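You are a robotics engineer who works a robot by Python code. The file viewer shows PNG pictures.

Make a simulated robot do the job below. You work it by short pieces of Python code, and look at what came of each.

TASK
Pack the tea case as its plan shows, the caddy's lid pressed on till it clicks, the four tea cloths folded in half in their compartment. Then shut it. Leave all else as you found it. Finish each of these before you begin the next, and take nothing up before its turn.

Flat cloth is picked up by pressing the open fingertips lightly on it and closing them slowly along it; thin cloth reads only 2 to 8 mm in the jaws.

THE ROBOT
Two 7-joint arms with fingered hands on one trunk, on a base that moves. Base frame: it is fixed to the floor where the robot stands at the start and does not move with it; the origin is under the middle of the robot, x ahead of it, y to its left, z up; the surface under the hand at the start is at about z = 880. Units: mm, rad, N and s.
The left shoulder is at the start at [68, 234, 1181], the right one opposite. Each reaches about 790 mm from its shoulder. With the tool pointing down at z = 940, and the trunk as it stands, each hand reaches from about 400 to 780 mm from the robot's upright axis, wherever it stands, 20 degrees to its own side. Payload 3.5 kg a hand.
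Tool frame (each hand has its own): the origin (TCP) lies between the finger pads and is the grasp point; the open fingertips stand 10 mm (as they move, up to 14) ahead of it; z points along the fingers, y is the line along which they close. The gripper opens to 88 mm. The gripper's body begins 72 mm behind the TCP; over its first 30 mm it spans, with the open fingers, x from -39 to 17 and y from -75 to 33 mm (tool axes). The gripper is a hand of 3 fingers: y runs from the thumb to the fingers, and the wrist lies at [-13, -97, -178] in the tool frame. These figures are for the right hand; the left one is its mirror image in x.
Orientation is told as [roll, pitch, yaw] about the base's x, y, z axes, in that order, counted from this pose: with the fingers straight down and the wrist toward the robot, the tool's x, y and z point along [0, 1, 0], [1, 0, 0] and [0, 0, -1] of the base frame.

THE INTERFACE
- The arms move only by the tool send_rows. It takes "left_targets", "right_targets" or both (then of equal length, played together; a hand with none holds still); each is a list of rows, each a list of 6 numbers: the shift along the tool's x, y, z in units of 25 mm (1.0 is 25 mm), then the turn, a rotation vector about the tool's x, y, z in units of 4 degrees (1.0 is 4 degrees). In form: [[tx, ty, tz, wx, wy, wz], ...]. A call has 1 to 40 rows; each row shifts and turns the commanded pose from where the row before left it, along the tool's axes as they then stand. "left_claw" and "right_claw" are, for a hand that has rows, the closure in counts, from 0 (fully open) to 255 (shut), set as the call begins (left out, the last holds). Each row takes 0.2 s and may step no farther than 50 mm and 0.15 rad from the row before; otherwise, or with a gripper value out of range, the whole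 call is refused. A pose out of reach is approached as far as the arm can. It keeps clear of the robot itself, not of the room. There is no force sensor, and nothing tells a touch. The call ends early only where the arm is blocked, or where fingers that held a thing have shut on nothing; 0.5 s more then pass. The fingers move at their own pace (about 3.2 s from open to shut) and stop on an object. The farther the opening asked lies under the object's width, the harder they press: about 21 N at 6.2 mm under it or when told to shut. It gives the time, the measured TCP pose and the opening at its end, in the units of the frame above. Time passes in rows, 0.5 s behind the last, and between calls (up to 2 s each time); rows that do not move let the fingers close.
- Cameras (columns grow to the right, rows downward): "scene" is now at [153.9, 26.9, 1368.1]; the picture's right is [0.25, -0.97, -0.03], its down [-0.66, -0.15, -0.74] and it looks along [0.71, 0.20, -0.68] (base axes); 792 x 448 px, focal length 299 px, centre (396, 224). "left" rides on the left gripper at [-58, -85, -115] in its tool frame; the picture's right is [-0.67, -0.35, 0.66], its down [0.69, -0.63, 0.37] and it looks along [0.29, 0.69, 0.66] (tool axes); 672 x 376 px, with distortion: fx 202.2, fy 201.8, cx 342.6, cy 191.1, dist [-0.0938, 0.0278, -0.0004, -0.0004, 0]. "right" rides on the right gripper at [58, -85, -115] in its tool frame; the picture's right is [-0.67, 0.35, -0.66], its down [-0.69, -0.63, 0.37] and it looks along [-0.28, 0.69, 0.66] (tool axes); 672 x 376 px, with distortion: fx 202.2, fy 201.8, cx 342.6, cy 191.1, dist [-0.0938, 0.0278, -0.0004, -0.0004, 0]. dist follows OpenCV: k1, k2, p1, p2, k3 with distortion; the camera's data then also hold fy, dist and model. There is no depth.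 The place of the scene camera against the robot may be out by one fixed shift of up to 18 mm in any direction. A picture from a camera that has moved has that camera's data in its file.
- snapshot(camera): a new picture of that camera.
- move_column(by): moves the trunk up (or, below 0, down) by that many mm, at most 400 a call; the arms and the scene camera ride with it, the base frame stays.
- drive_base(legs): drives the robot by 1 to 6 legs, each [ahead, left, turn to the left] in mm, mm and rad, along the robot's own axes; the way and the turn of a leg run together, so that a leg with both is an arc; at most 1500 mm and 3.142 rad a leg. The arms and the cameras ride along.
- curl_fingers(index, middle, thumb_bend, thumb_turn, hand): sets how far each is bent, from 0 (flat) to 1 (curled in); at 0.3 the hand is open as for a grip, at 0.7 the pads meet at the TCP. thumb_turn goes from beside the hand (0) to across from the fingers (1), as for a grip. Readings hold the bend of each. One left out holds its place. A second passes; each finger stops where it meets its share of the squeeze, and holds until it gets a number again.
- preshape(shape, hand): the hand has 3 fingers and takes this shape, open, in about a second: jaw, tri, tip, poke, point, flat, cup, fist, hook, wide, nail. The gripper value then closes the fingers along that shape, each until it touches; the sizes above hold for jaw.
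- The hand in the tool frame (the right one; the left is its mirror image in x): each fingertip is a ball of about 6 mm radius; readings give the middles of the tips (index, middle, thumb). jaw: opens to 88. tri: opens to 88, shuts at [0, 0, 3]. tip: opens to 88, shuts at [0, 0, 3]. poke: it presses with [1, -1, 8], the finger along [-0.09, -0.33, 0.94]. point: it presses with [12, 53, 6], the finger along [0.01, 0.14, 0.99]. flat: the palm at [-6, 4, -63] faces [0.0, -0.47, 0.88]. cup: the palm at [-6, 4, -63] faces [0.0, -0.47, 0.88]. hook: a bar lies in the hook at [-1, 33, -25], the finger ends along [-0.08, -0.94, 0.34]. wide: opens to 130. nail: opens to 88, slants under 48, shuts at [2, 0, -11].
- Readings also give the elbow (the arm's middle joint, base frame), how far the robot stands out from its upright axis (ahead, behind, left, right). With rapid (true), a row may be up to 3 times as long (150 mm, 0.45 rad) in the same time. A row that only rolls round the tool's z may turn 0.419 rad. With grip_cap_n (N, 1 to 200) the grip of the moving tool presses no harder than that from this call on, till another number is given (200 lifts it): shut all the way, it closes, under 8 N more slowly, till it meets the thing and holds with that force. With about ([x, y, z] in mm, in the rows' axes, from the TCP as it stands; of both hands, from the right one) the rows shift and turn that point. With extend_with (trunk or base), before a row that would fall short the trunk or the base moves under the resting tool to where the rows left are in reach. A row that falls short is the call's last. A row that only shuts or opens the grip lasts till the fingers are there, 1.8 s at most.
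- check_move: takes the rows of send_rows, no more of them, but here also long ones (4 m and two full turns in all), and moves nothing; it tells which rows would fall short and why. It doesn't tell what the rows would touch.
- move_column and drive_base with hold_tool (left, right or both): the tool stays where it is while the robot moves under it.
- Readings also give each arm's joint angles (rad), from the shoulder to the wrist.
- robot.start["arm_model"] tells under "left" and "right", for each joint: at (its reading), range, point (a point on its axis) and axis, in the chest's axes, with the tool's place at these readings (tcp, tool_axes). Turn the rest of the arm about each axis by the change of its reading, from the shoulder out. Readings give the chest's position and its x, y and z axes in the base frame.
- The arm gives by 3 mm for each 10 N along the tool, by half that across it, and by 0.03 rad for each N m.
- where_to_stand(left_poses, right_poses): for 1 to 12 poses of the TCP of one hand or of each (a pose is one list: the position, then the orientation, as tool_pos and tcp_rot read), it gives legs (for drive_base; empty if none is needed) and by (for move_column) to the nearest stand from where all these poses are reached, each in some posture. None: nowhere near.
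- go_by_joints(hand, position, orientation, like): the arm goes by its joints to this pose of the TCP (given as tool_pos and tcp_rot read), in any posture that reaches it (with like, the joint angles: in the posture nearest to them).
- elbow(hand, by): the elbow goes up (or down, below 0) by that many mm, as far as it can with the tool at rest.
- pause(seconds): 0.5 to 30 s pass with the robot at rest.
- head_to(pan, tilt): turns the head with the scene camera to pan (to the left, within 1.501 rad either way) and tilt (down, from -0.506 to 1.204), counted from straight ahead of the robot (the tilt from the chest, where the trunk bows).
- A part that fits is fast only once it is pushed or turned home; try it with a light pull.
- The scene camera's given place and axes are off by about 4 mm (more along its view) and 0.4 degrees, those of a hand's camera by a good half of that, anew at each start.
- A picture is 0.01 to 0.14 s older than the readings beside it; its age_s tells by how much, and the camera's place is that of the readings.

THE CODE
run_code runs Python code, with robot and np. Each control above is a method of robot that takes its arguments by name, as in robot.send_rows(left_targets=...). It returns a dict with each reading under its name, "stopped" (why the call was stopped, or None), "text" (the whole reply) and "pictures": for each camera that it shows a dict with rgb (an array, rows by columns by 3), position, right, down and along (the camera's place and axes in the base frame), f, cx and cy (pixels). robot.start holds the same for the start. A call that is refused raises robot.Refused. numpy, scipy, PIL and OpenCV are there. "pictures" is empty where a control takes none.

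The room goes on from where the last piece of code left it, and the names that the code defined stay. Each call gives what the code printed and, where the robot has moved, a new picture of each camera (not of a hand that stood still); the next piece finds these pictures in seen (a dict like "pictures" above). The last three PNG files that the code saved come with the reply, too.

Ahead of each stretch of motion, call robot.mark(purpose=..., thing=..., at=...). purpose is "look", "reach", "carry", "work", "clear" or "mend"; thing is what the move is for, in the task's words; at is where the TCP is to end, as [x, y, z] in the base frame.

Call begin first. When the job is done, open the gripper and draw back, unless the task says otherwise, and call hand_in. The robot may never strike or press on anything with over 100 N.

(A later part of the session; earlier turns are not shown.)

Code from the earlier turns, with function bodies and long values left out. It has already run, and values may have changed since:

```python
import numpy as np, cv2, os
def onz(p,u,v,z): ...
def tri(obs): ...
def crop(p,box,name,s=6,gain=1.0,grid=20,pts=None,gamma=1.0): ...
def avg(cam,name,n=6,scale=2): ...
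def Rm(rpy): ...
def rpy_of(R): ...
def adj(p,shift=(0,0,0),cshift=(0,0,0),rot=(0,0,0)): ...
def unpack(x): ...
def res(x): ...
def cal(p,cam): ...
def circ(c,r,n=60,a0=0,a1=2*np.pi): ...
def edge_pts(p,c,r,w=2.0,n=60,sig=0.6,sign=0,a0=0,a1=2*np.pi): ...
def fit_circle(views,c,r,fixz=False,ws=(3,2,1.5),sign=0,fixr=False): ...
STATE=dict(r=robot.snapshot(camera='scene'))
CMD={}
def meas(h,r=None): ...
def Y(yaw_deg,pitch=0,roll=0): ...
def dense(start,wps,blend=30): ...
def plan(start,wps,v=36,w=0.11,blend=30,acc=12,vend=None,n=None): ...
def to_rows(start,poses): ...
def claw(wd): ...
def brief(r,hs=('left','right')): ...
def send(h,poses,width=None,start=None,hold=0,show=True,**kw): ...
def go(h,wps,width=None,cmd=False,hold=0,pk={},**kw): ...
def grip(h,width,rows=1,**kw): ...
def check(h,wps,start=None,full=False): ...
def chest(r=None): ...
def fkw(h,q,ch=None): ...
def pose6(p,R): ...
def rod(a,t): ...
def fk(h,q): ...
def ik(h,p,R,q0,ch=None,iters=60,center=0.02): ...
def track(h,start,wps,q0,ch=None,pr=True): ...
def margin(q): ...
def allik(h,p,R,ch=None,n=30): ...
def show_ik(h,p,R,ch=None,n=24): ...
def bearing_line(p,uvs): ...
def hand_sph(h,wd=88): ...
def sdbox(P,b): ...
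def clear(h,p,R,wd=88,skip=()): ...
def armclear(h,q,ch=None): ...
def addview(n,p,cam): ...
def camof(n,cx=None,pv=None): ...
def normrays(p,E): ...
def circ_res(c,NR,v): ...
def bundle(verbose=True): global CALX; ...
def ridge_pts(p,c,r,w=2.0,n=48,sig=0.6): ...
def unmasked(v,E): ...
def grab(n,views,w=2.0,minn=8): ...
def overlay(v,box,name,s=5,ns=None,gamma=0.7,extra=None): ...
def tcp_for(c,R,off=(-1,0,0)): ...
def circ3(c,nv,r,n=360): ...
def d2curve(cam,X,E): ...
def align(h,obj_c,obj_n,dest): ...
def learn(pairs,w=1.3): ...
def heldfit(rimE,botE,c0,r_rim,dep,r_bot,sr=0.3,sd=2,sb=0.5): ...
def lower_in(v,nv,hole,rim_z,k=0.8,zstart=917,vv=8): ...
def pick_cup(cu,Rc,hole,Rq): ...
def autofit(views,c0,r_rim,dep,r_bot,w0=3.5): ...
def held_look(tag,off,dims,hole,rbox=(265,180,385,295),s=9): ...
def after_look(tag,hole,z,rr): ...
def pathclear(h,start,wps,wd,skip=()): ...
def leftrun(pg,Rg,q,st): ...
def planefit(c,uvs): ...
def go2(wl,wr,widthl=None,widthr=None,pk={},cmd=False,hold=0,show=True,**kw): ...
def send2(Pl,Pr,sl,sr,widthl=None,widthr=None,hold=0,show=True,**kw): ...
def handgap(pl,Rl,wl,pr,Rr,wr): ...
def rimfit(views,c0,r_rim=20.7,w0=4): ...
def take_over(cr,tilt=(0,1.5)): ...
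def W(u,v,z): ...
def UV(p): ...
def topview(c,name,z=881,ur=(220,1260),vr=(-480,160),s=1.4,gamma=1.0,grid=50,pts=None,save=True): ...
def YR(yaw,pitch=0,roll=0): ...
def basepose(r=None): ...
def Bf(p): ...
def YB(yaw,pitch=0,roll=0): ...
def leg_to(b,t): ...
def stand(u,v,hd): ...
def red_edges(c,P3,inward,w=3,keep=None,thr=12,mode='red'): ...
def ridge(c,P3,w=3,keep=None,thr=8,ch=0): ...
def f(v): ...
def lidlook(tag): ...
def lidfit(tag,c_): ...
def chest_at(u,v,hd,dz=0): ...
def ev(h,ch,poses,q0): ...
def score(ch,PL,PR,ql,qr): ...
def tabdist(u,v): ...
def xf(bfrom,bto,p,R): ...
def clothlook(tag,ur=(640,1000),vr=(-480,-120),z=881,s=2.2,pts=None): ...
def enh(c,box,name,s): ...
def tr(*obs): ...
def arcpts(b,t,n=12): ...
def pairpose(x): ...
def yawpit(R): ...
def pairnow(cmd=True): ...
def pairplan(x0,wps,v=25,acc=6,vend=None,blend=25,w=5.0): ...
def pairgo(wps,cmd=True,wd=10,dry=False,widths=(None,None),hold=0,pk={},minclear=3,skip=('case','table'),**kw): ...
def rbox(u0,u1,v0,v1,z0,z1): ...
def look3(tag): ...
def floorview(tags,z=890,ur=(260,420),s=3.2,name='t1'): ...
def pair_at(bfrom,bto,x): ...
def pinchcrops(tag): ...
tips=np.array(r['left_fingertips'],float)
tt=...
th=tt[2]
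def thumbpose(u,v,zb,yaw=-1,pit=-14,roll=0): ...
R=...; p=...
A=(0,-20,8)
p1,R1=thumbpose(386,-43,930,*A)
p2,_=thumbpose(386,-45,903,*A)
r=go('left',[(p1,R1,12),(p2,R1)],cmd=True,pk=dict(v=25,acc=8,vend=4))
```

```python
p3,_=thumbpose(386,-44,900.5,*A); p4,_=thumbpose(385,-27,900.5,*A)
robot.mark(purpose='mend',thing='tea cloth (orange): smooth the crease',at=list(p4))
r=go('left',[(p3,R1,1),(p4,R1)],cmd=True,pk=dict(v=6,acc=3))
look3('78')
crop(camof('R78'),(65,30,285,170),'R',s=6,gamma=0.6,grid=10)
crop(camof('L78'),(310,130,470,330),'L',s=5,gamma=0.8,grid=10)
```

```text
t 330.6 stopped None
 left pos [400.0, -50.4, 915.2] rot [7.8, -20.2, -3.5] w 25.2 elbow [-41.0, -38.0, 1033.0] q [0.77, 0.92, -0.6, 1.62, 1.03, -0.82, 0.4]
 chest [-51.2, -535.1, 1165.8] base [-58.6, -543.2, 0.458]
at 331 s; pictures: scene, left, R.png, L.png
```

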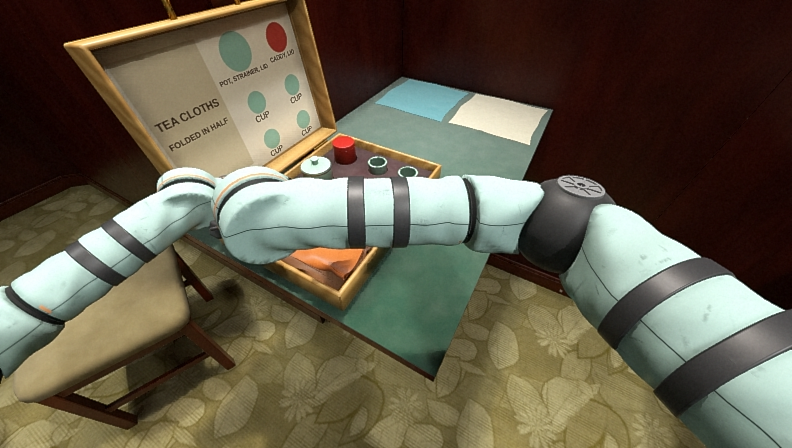

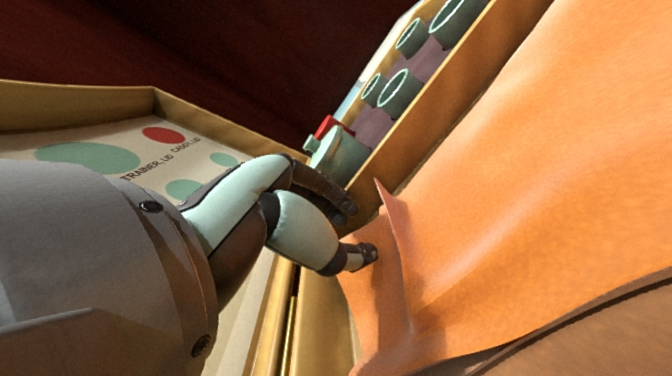

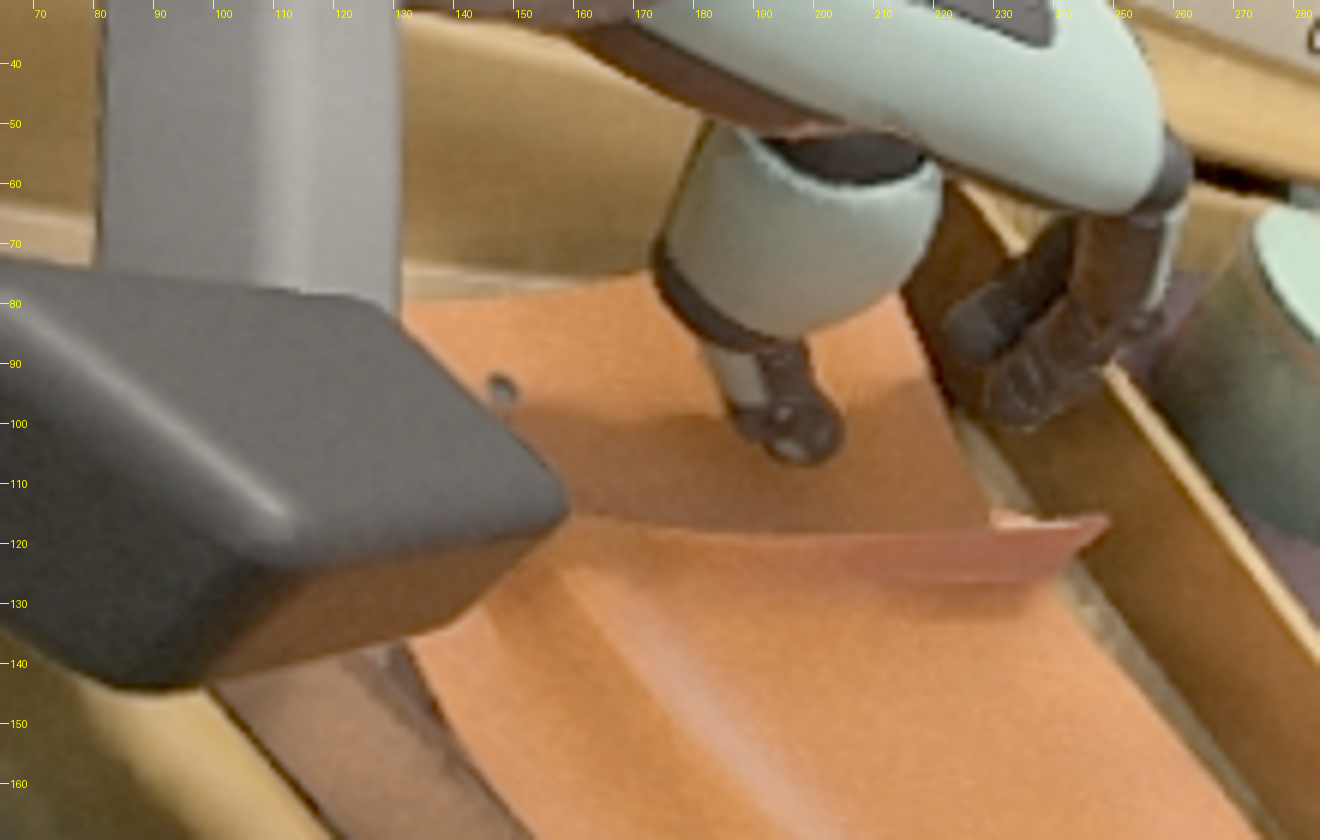

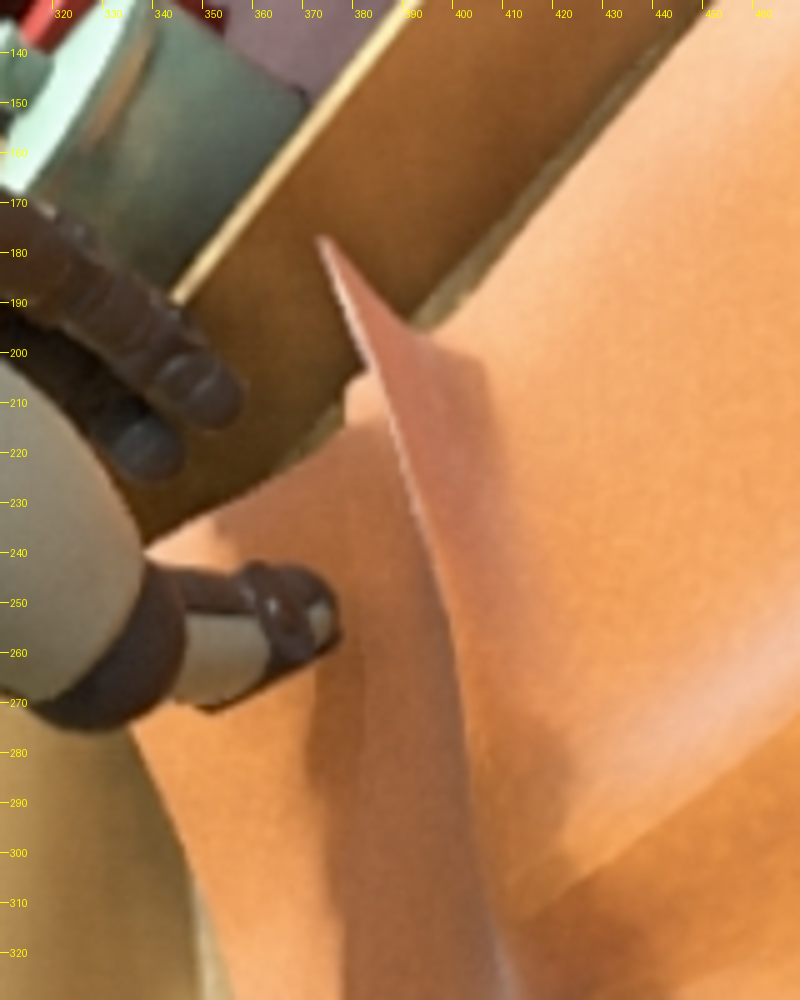

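```python
def stretch(k,box,name,s=7,lo=2,hi=98,ch=None):
    a=camof(k)['rgb'].astype(float); x0,y0,x1,y1=box; g=a.sum(2) if ch is None else a[...,ch]
    g=cv2.GaussianBlur(g,(0,0),0.6)[y0:y1,x0:x1]; l,h=np.percentile(g,[lo,hi]); 
    c=dict(rgb=np.zeros(a.shape,np.uint8)); c['rgb'][y0:y1,x0:x1]=np.clip((g-l)/(h-l)*255,0,255)[...,None]
    crop(c,box,name,s=s,grid=10)
a=avg('left','l78',8,0); addview('L78',a,'left')
stretch('L78',(345,195,425,375),'L',s=7,lo=15,hi=60)
crop(camof('L78'),(320,160,460,376),'t',s=5,gamma=1.0,grid=10)
print(tr(('L78',378.5,206),('L76',387.7,203.6)),tr(('L78',374,177),('R78',249.5,116)))
```

```text
(array([428.8, -43.7, 896.1]), [0.0, 0.0]) (array([417.2, -65.5, 924.1]), [1.2, 1.2])
at 331 s; pictures: L.png, t.png
```

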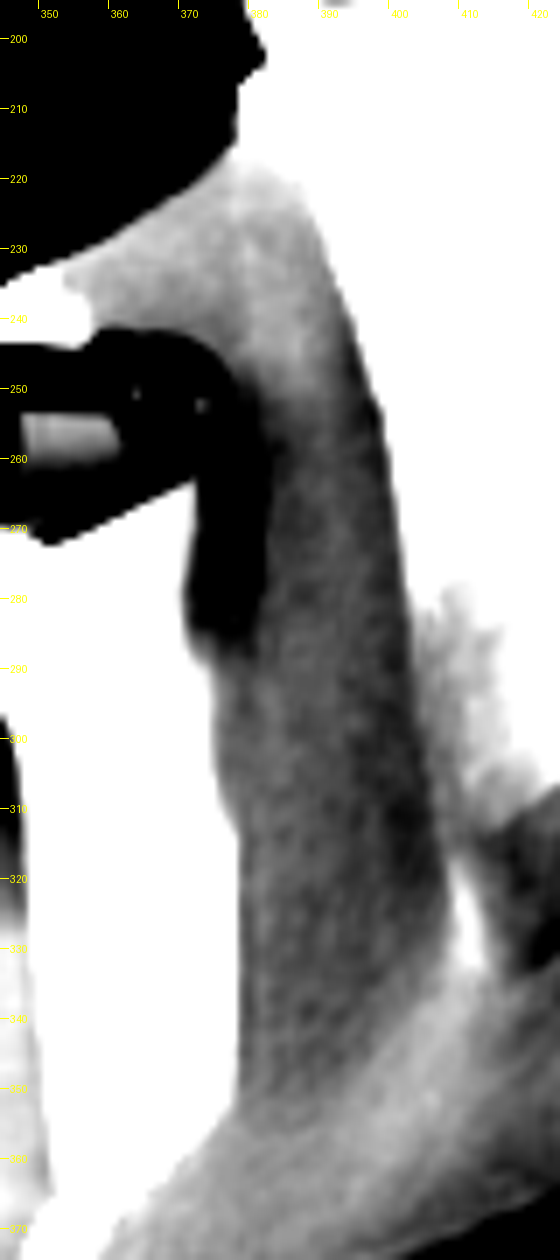

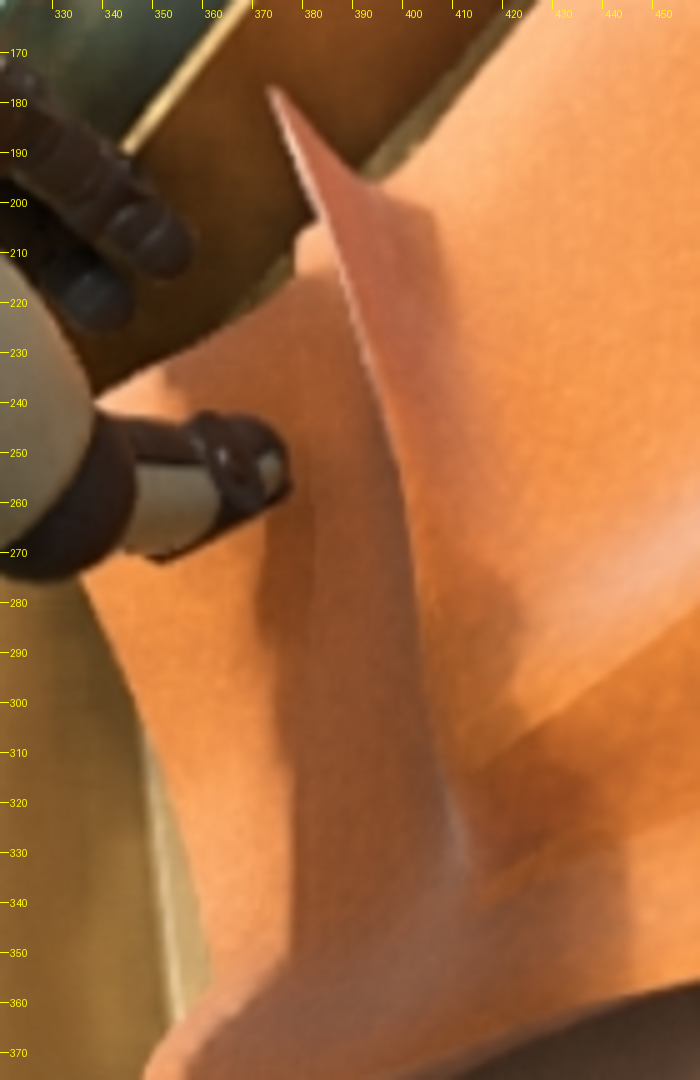

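```python
for z in (897,901,905):
    print(z,[UV(onz(camof('L78'),u,v,z)).round(0)[:2].tolist() for u,v in [(378.5,206),(379,235),(382,260),(380,288)]])
print('ridge',tr(('L78',399,255),('R78',190,118.5)),tr(('L78',391,226),('R78',212,118.5)))
topview(camof('L76'),'t1',z=900,ur=(300,440),vr=(-100,30),s=6,grid=10)
```

```text
897 [[427.0, -44.0], [399.0, -35.0], [378.0, -31.0], [361.0, -23.0]]
901 [[421.0, -47.0], [394.0, -38.0], [373.0, -34.0], [357.0, -26.0]]
905 [[415.0, -49.0], [389.0, -41.0], [369.0, -37.0], [354.0, -30.0]]
ridge (array([359.5, -51.7, 910.4]), [1.4, 1.4]) (array([382.1, -53.8, 909.9]), [1.4, 1.4])
at 331 s; pictures: t1.png
```

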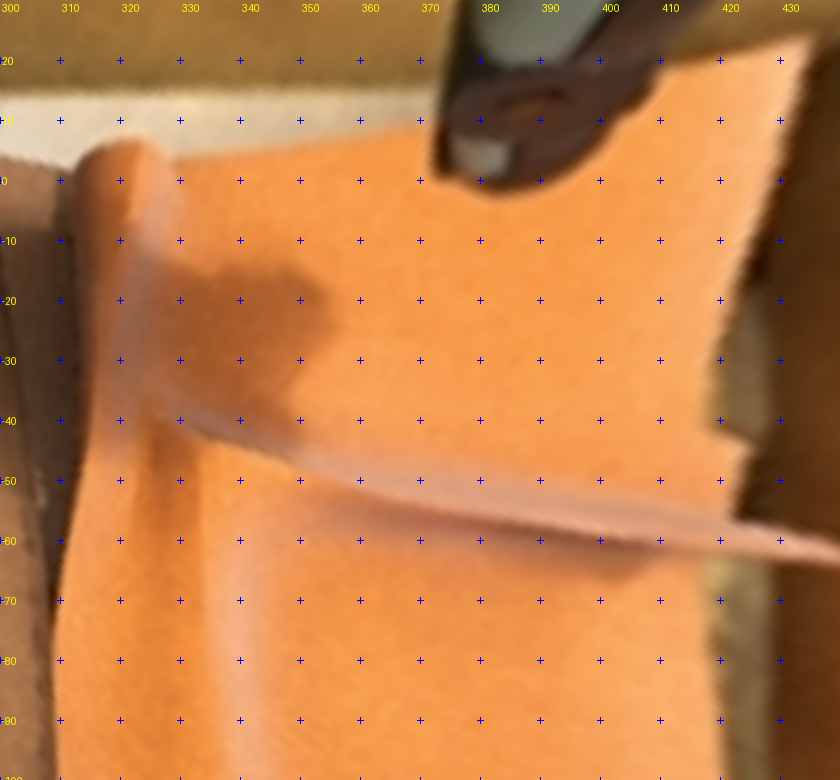

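```python
pa,_=thumbpose(384,-30,909,*A); pb,_=thumbpose(382,-44,909,*A); pc,_=thumbpose(382,-45,896,*A); pd,_=thumbpose(381,-31,896,*A)
robot.mark(purpose='mend',thing='tea cloth (orange): smooth the crease',at=list(pd))
r=go('left',[(pa,R1,4),(pb,R1,4),(pc,R1)],cmd=True,pk=dict(v=10,acc=5,vend=3))
print(UV(meas('left')[0])-UV(CMD['left'][0]))
r=go('left',[(pd,R1)],cmd=True,pk=dict(v=5,acc=3))
print(UV(meas('left')[0])-UV(CMD['left'][0]))
look3('79')
crop(camof('R79'),(65,30,285,170),'R',s=6,gamma=0.6,grid=10)
crop(camof('L79'),(310,130,470,376),'L',s=5,gamma=0.8,grid=10)
```

```text
t 332.1 stopped None
 left pos [395.6, -68.2, 911.0] rot [7.8, -20.2, -3.5] w 25.2 elbow [-44.0, -42.0, 1025.0] q [0.74, 0.9, -0.59, 1.68, 0.97, -0.86, 0.48]
 chest [-51.3, -535.1, 1165.8] base [-58.6, -543.2, 0.458]
[-1.132  0.309  0.458]
t 333.0 stopped None
 left pos [395.8, -54.8, 910.4] rot [7.8, -20.2, -3.5] w 25.2 elbow [-45.0, -39.0, 1030.0] q [0.75, 0.92, -0.6, 1.64, 1.0, -0.82, 0.42]
 chest [-51.3, -535.0, 1165.8] base [-58.6, -543.2, 0.458]
[-0.692 -0.301 -0.142]
at 333 s; pictures: scene, left, R.png, L.png
```

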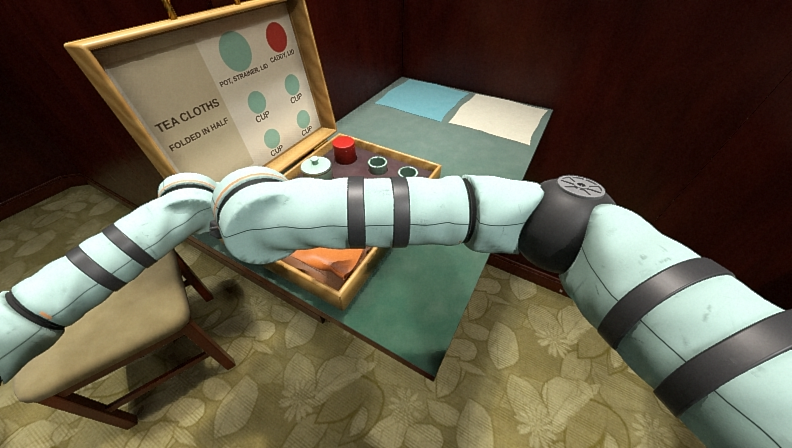

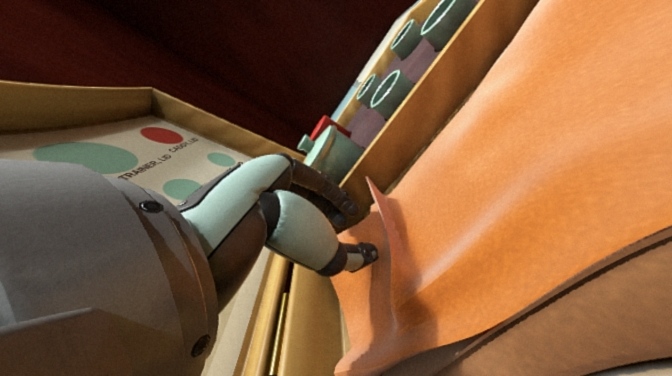

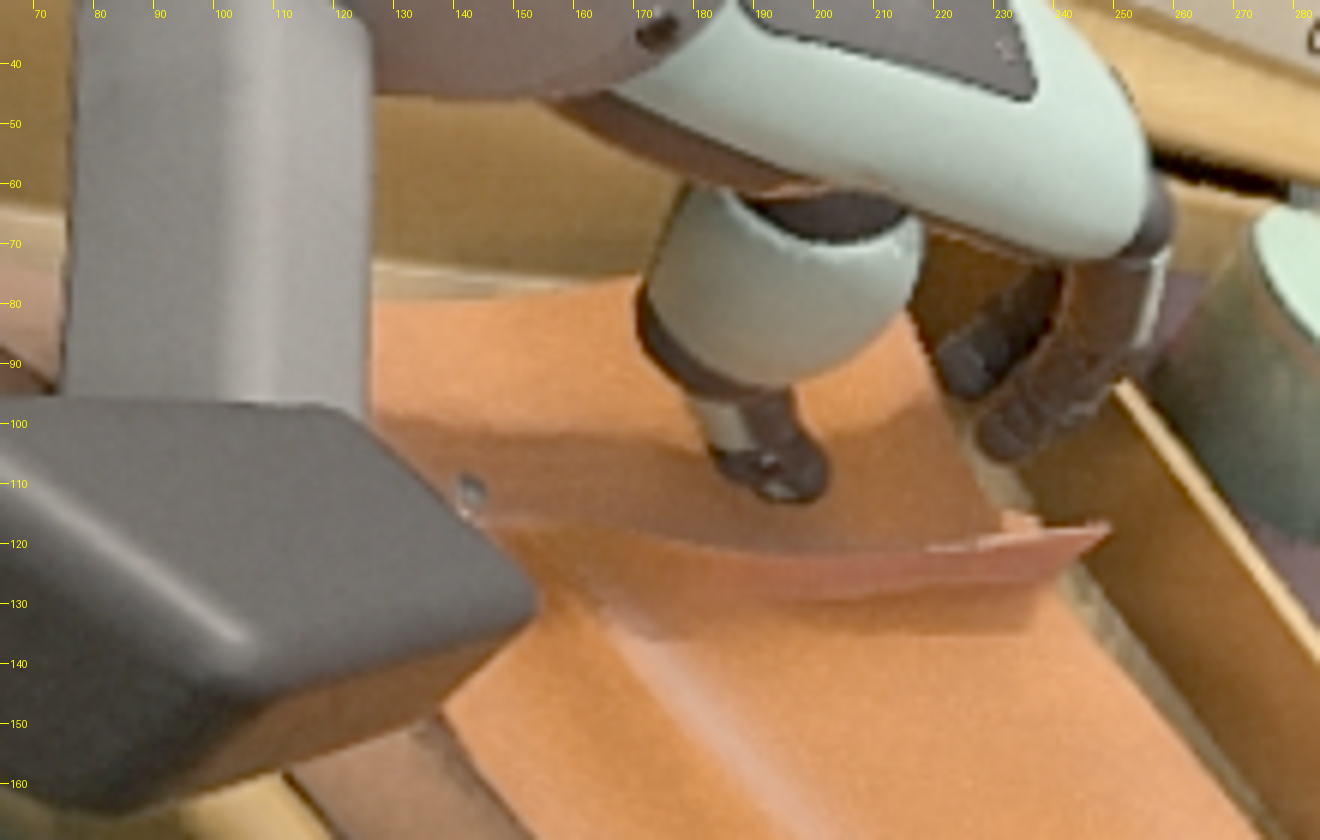

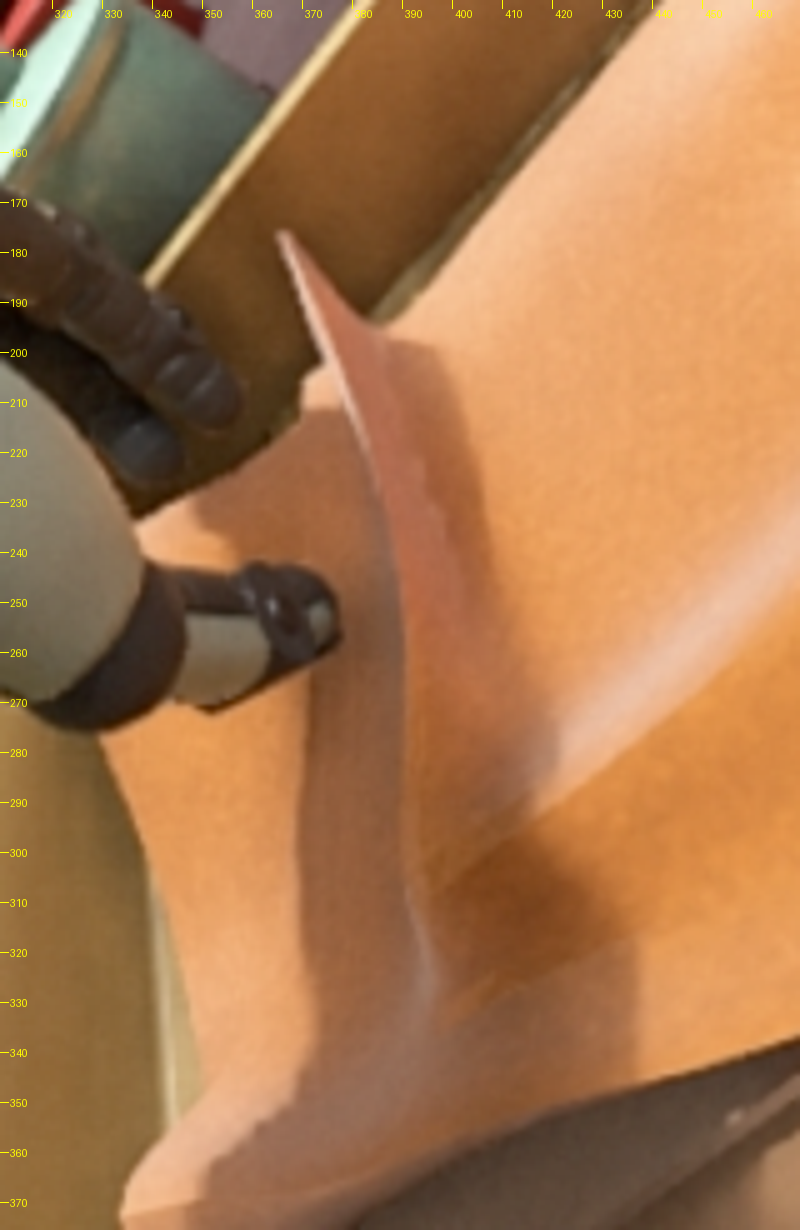

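```python
pa,_=thumbpose(381,-33,905,*A); pb,_=thumbpose(382,-45,905,*A); pc,_=thumbpose(382,-45,892.5,*A)
robot.mark(purpose='mend',thing='tea cloth (orange): smooth the crease',at=list(pc))
r=go('left',[(pa,R1,4),(pb,R1,4),(pc,R1)],cmd=True,pk=dict(v=10,acc=5,vend=2),hold=1)
print(UV(meas('left')[0])-UV(CMD['left'][0]), r['left_fingertips'])
look3('80')
crop(camof('R80'),(65,30,285,170),'R',s=6,gamma=0.6,grid=10)
crop(camof('L80'),(310,130,470,376),'L',s=5,gamma=0.8,grid=10)
```

```text
t 334.7 stopped None
 left pos [396.0, -68.6, 907.6] rot [7.8, -20.1, -3.5] w 25.3 elbow [-44.0, -43.0, 1023.0] q [0.74, 0.9, -0.6, 1.67, 0.96, -0.85, 0.47]
 chest [-51.5, -535.2, 1165.8] base [-58.6, -543.2, 0.458]
[-0.71  -0.068  0.558] [[-5.2, 18.8, 3.5], [8.8, 18.7, 2.8], [0.7, -19.8, 2.0]]
at 335 s; pictures: scene, left, R.png, L.png
```

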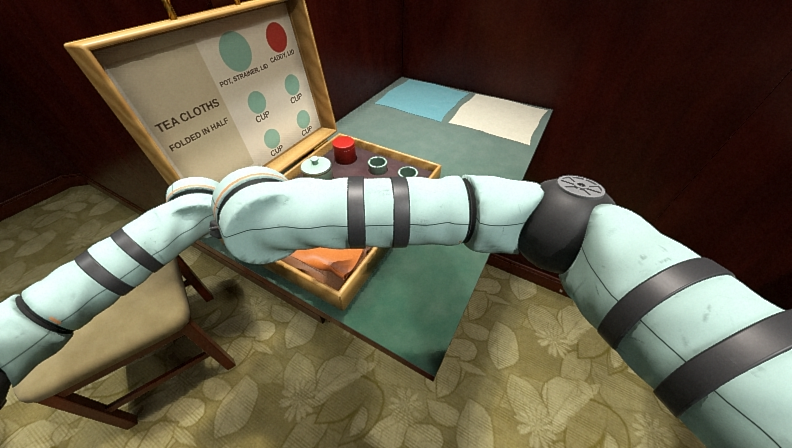

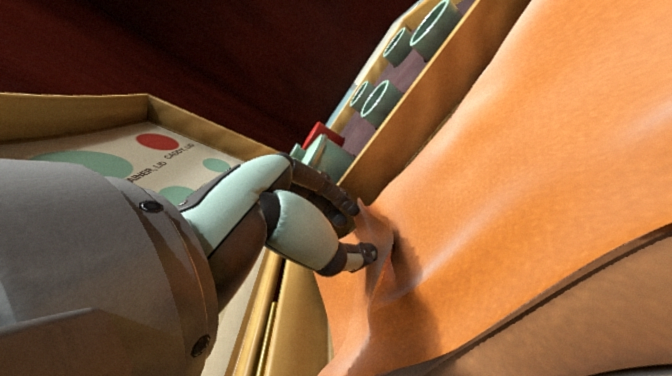

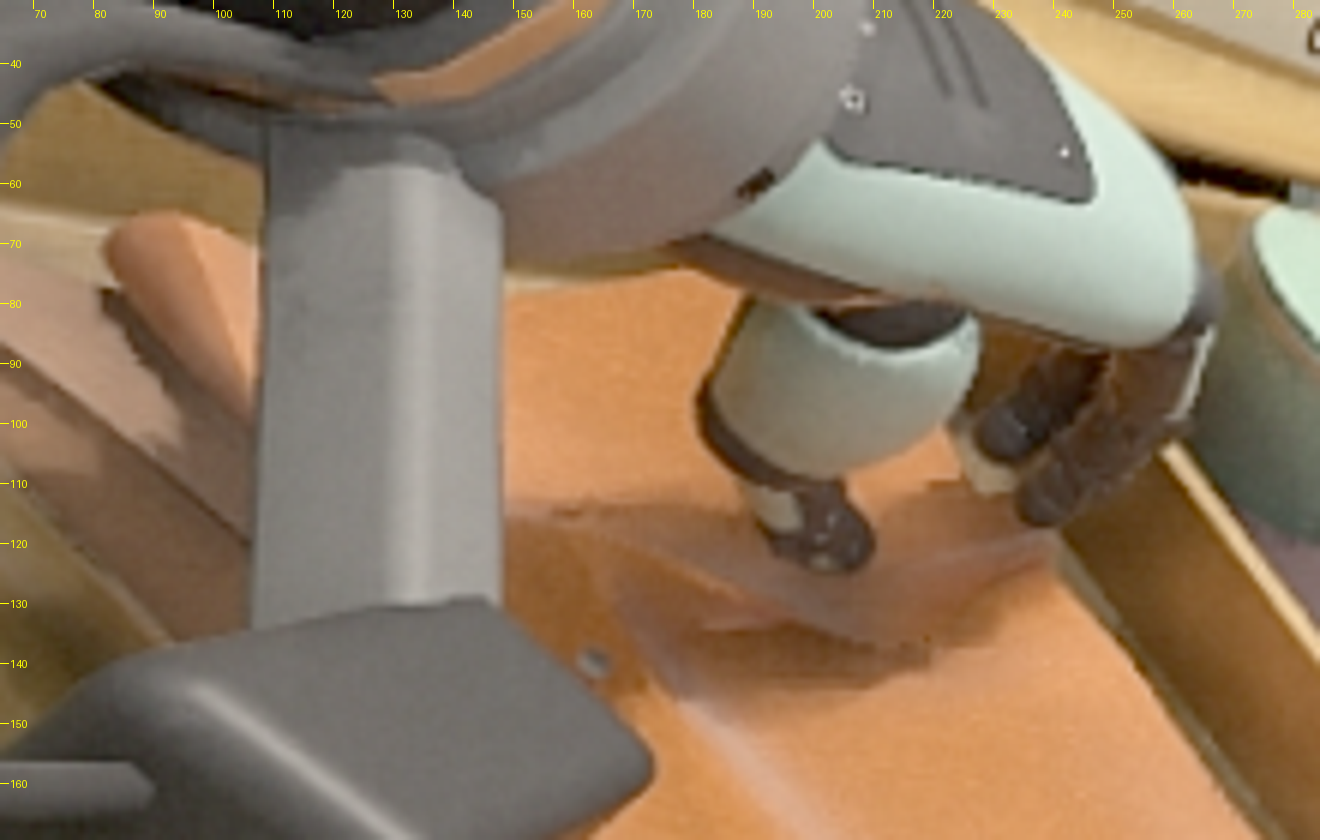

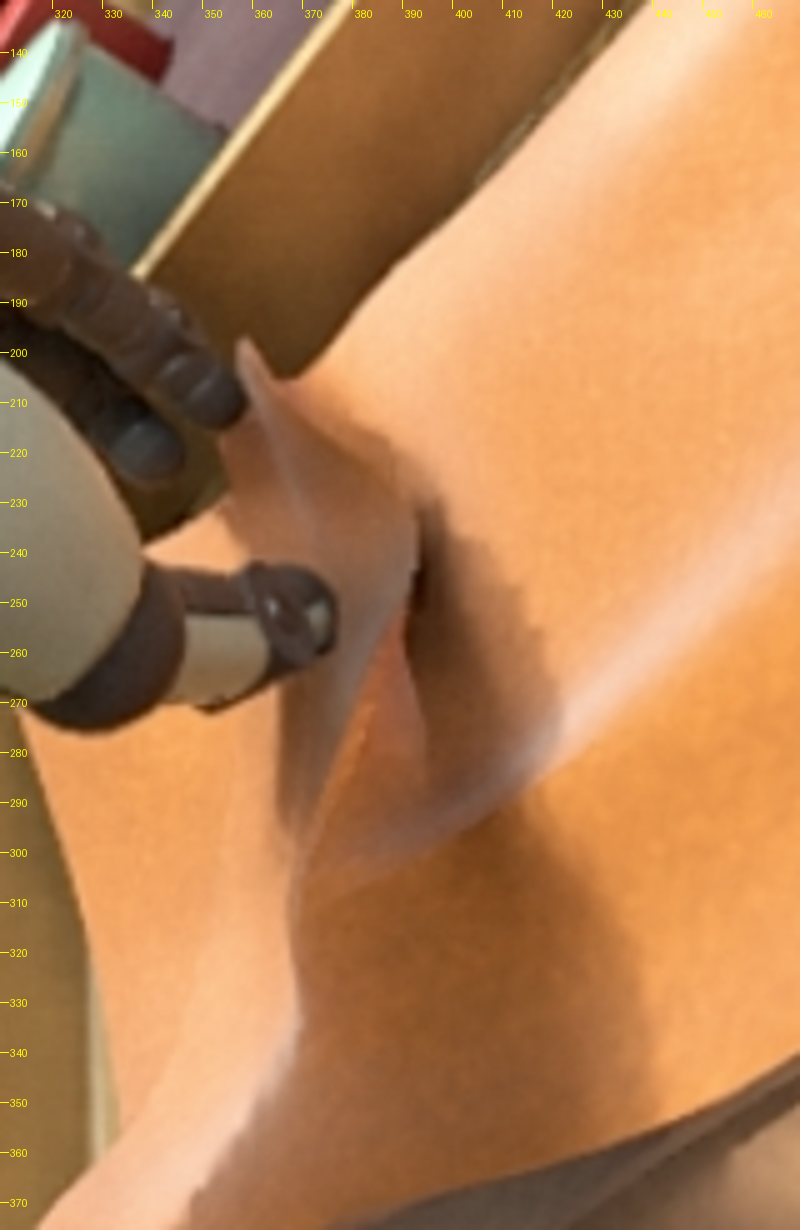

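```python
pd,_=thumbpose(382,-44,891.5,*A); pe,_=thumbpose(381,-29,891.5,*A)
robot.mark(purpose='mend',thing='tea cloth (orange): smooth the crease',at=list(pe))
r=go('left',[(pd,R1,0.5),(pe,R1)],cmd=True,pk=dict(v=4,acc=2))
print(UV(meas('left')[0])-UV(CMD['left'][0]), r['left_fingertips'])
look3('81')
crop(camof('R81'),(65,30,285,170),'R',s=6,gamma=0.6,grid=10)
crop(camof('L81'),(310,130,470,376),'L',s=5,gamma=0.8,grid=10)
```

```text
t 336.5 stopped None
 left pos [396.1, -53.2, 906.9] rot [7.8, -20.2, -3.5] w 24.5 elbow [-45.0, -39.0, 1029.0] q [0.75, 0.92, -0.6, 1.63, 1.01, -0.81, 0.41]
 chest [-51.6, -535.7, 1165.8] base [-58.6, -543.2, 0.458]
[-0.483 -0.687  0.858] [[-5.2, 18.8, 3.5], [8.8, 18.7, 2.8], [0.0, -18.9, 2.8]]
at 337 s; pictures: scene, left, R.png, L.png
```

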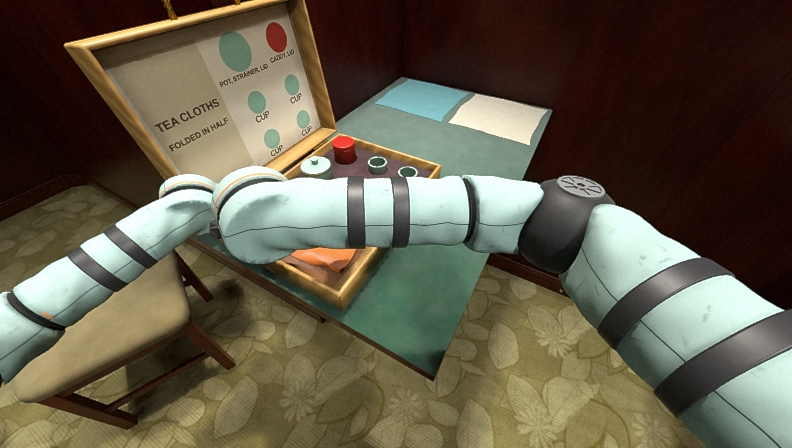

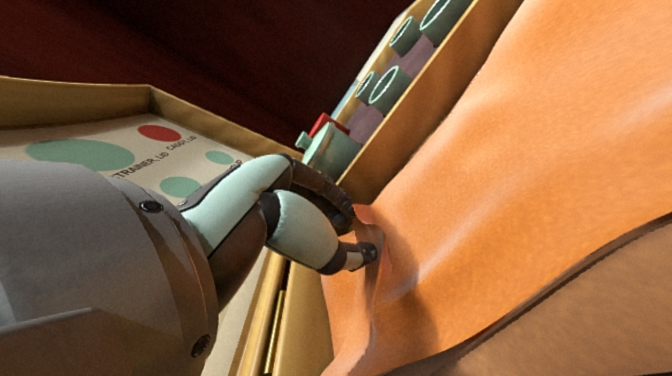

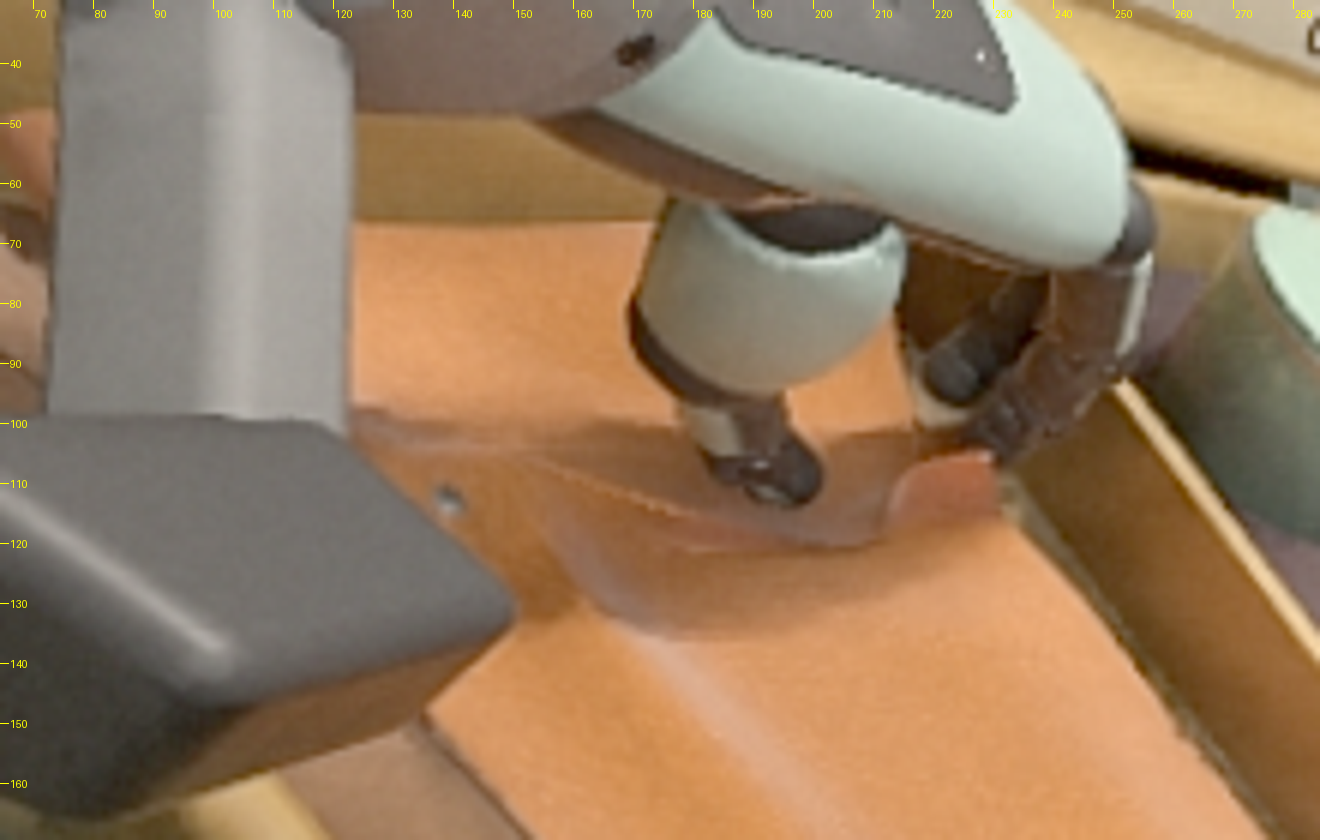

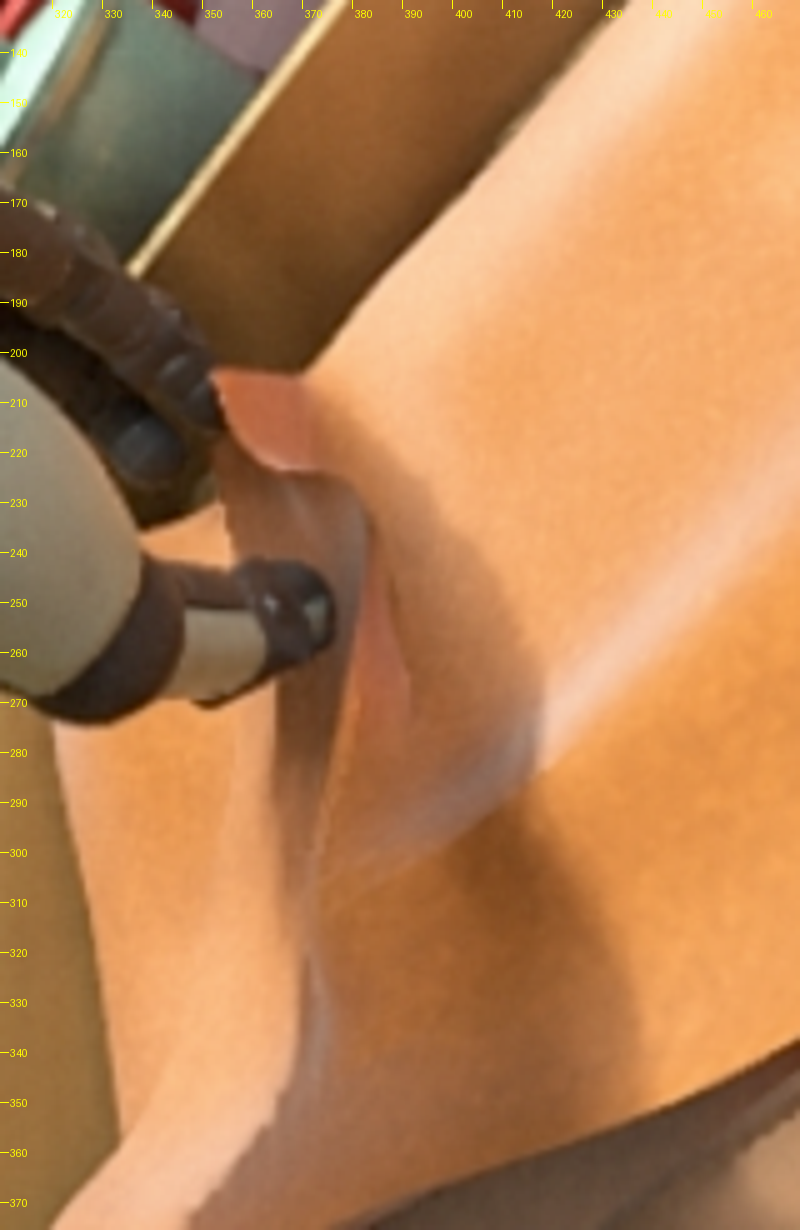

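```python
pf,_=thumbpose(382,-41,891.5,*A); pg,_=thumbpose(380,-40,935,*A)
robot.mark(purpose='mend',thing='tea cloth (orange): slide the stack back',at=list(pg))
r=go('left',[(pf,R1,0.5),(pg,R1)],cmd=True,pk=dict(v=7,acc=3))
look3('82')
crop(camof('R82'),(45,30,365,330),'R',s=4,gamma=0.6,grid=20)
crop(camof('L82'),(310,130,470,376),'L',s=5,gamma=0.8,grid=10)
```

```text
t 339.0 stopped None
 left pos [393.9, -63.2, 949.5] rot [7.8, -20.2, -3.5] w 25.8 elbow [-43.0, -31.0, 1046.0] q [0.8, 0.96, -0.58, 1.72, 1.06, -0.92, 0.5]
 chest [-51.4, -535.1, 1165.8] base [-58.6, -543.2, 0.458]
at 339 s; pictures: scene, left, R.png, L.png
```

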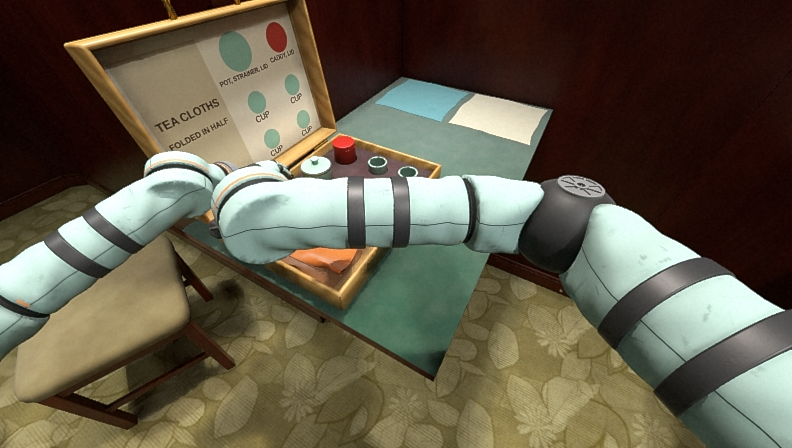

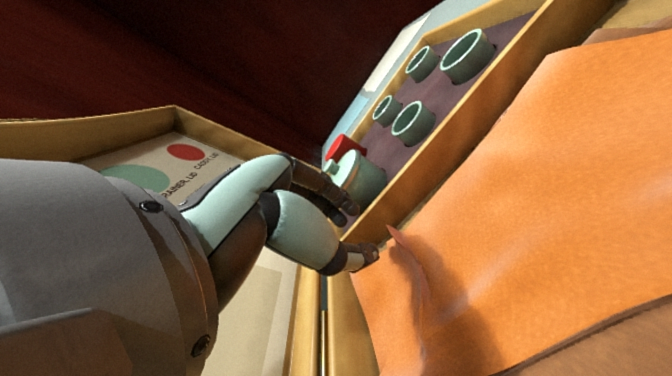

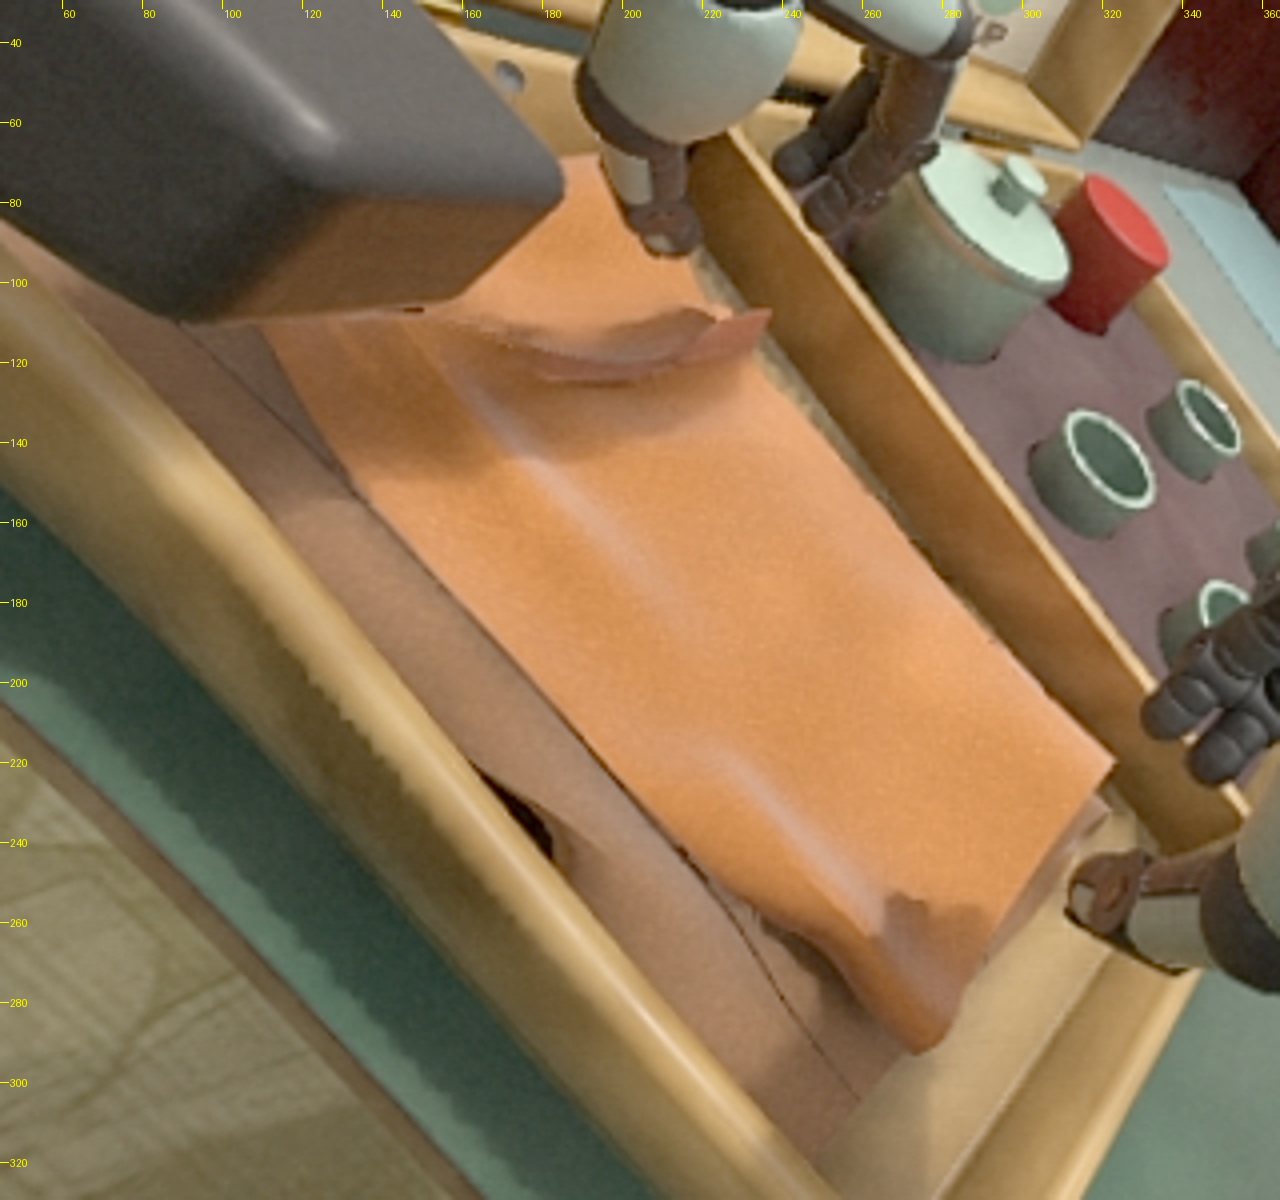

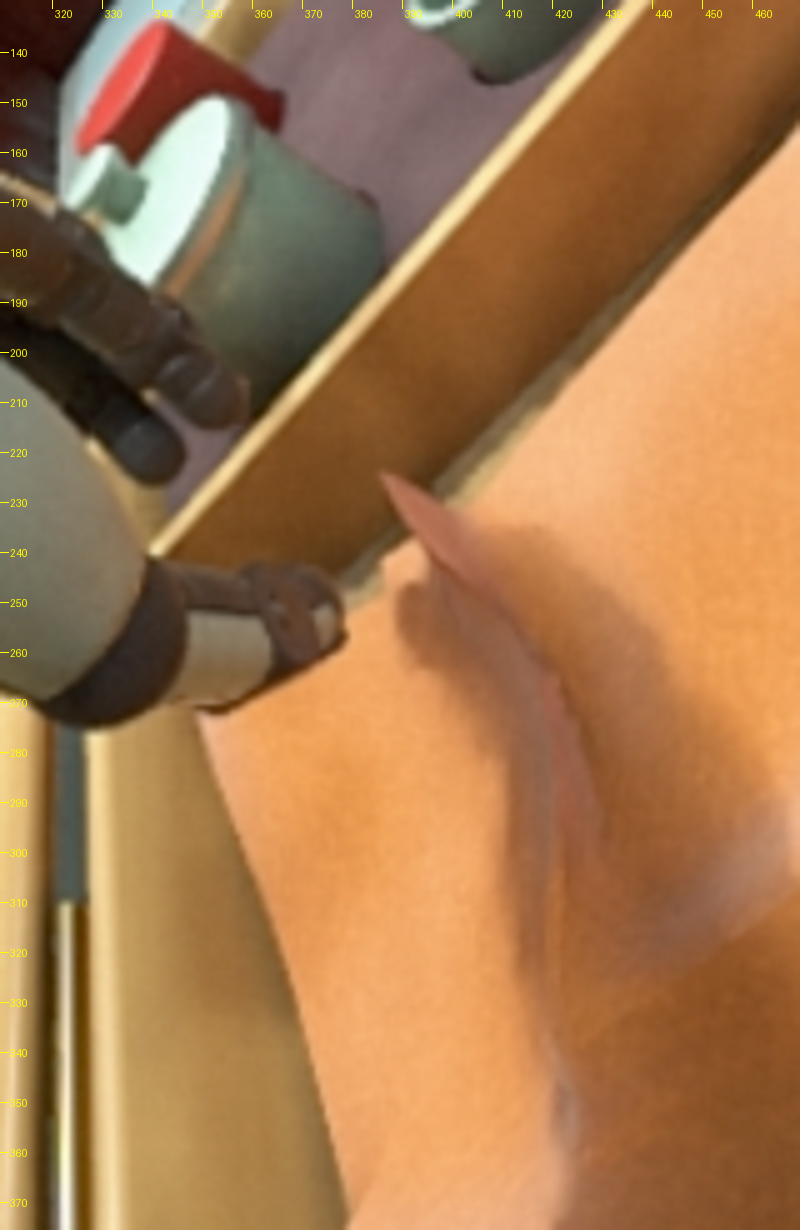

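```python
print('apex',tr(('L82',386,224),('R82',237,107)))
print('corner',tr(('L82',386,241),('R82',221,105)))
print('foot',tr(('L82',402,234),('R82',233,117)))
print('wall low',tr(('L82',404,248),('R82',218,119)))
crop(camof('R82'),(150,85,260,135),'R',s=12,gamma=0.6,grid=10)
crop(camof('L82'),(370,210,450,310),'L',s=10,gamma=0.9,grid=10)
```

```text
apex (array([407.3, -52.7, 925.1]), [1.4, 1.4])
corner (array([389.3, -49. , 926.4]), [0.2, 0.2])
foot (array([413.2, -49.6, 902.6]), [3.2, 3.2])
wall low (array([401.4, -43.9, 896.5]), [0.4, 0.4])
at 339 s; pictures: R.png, L.png
```

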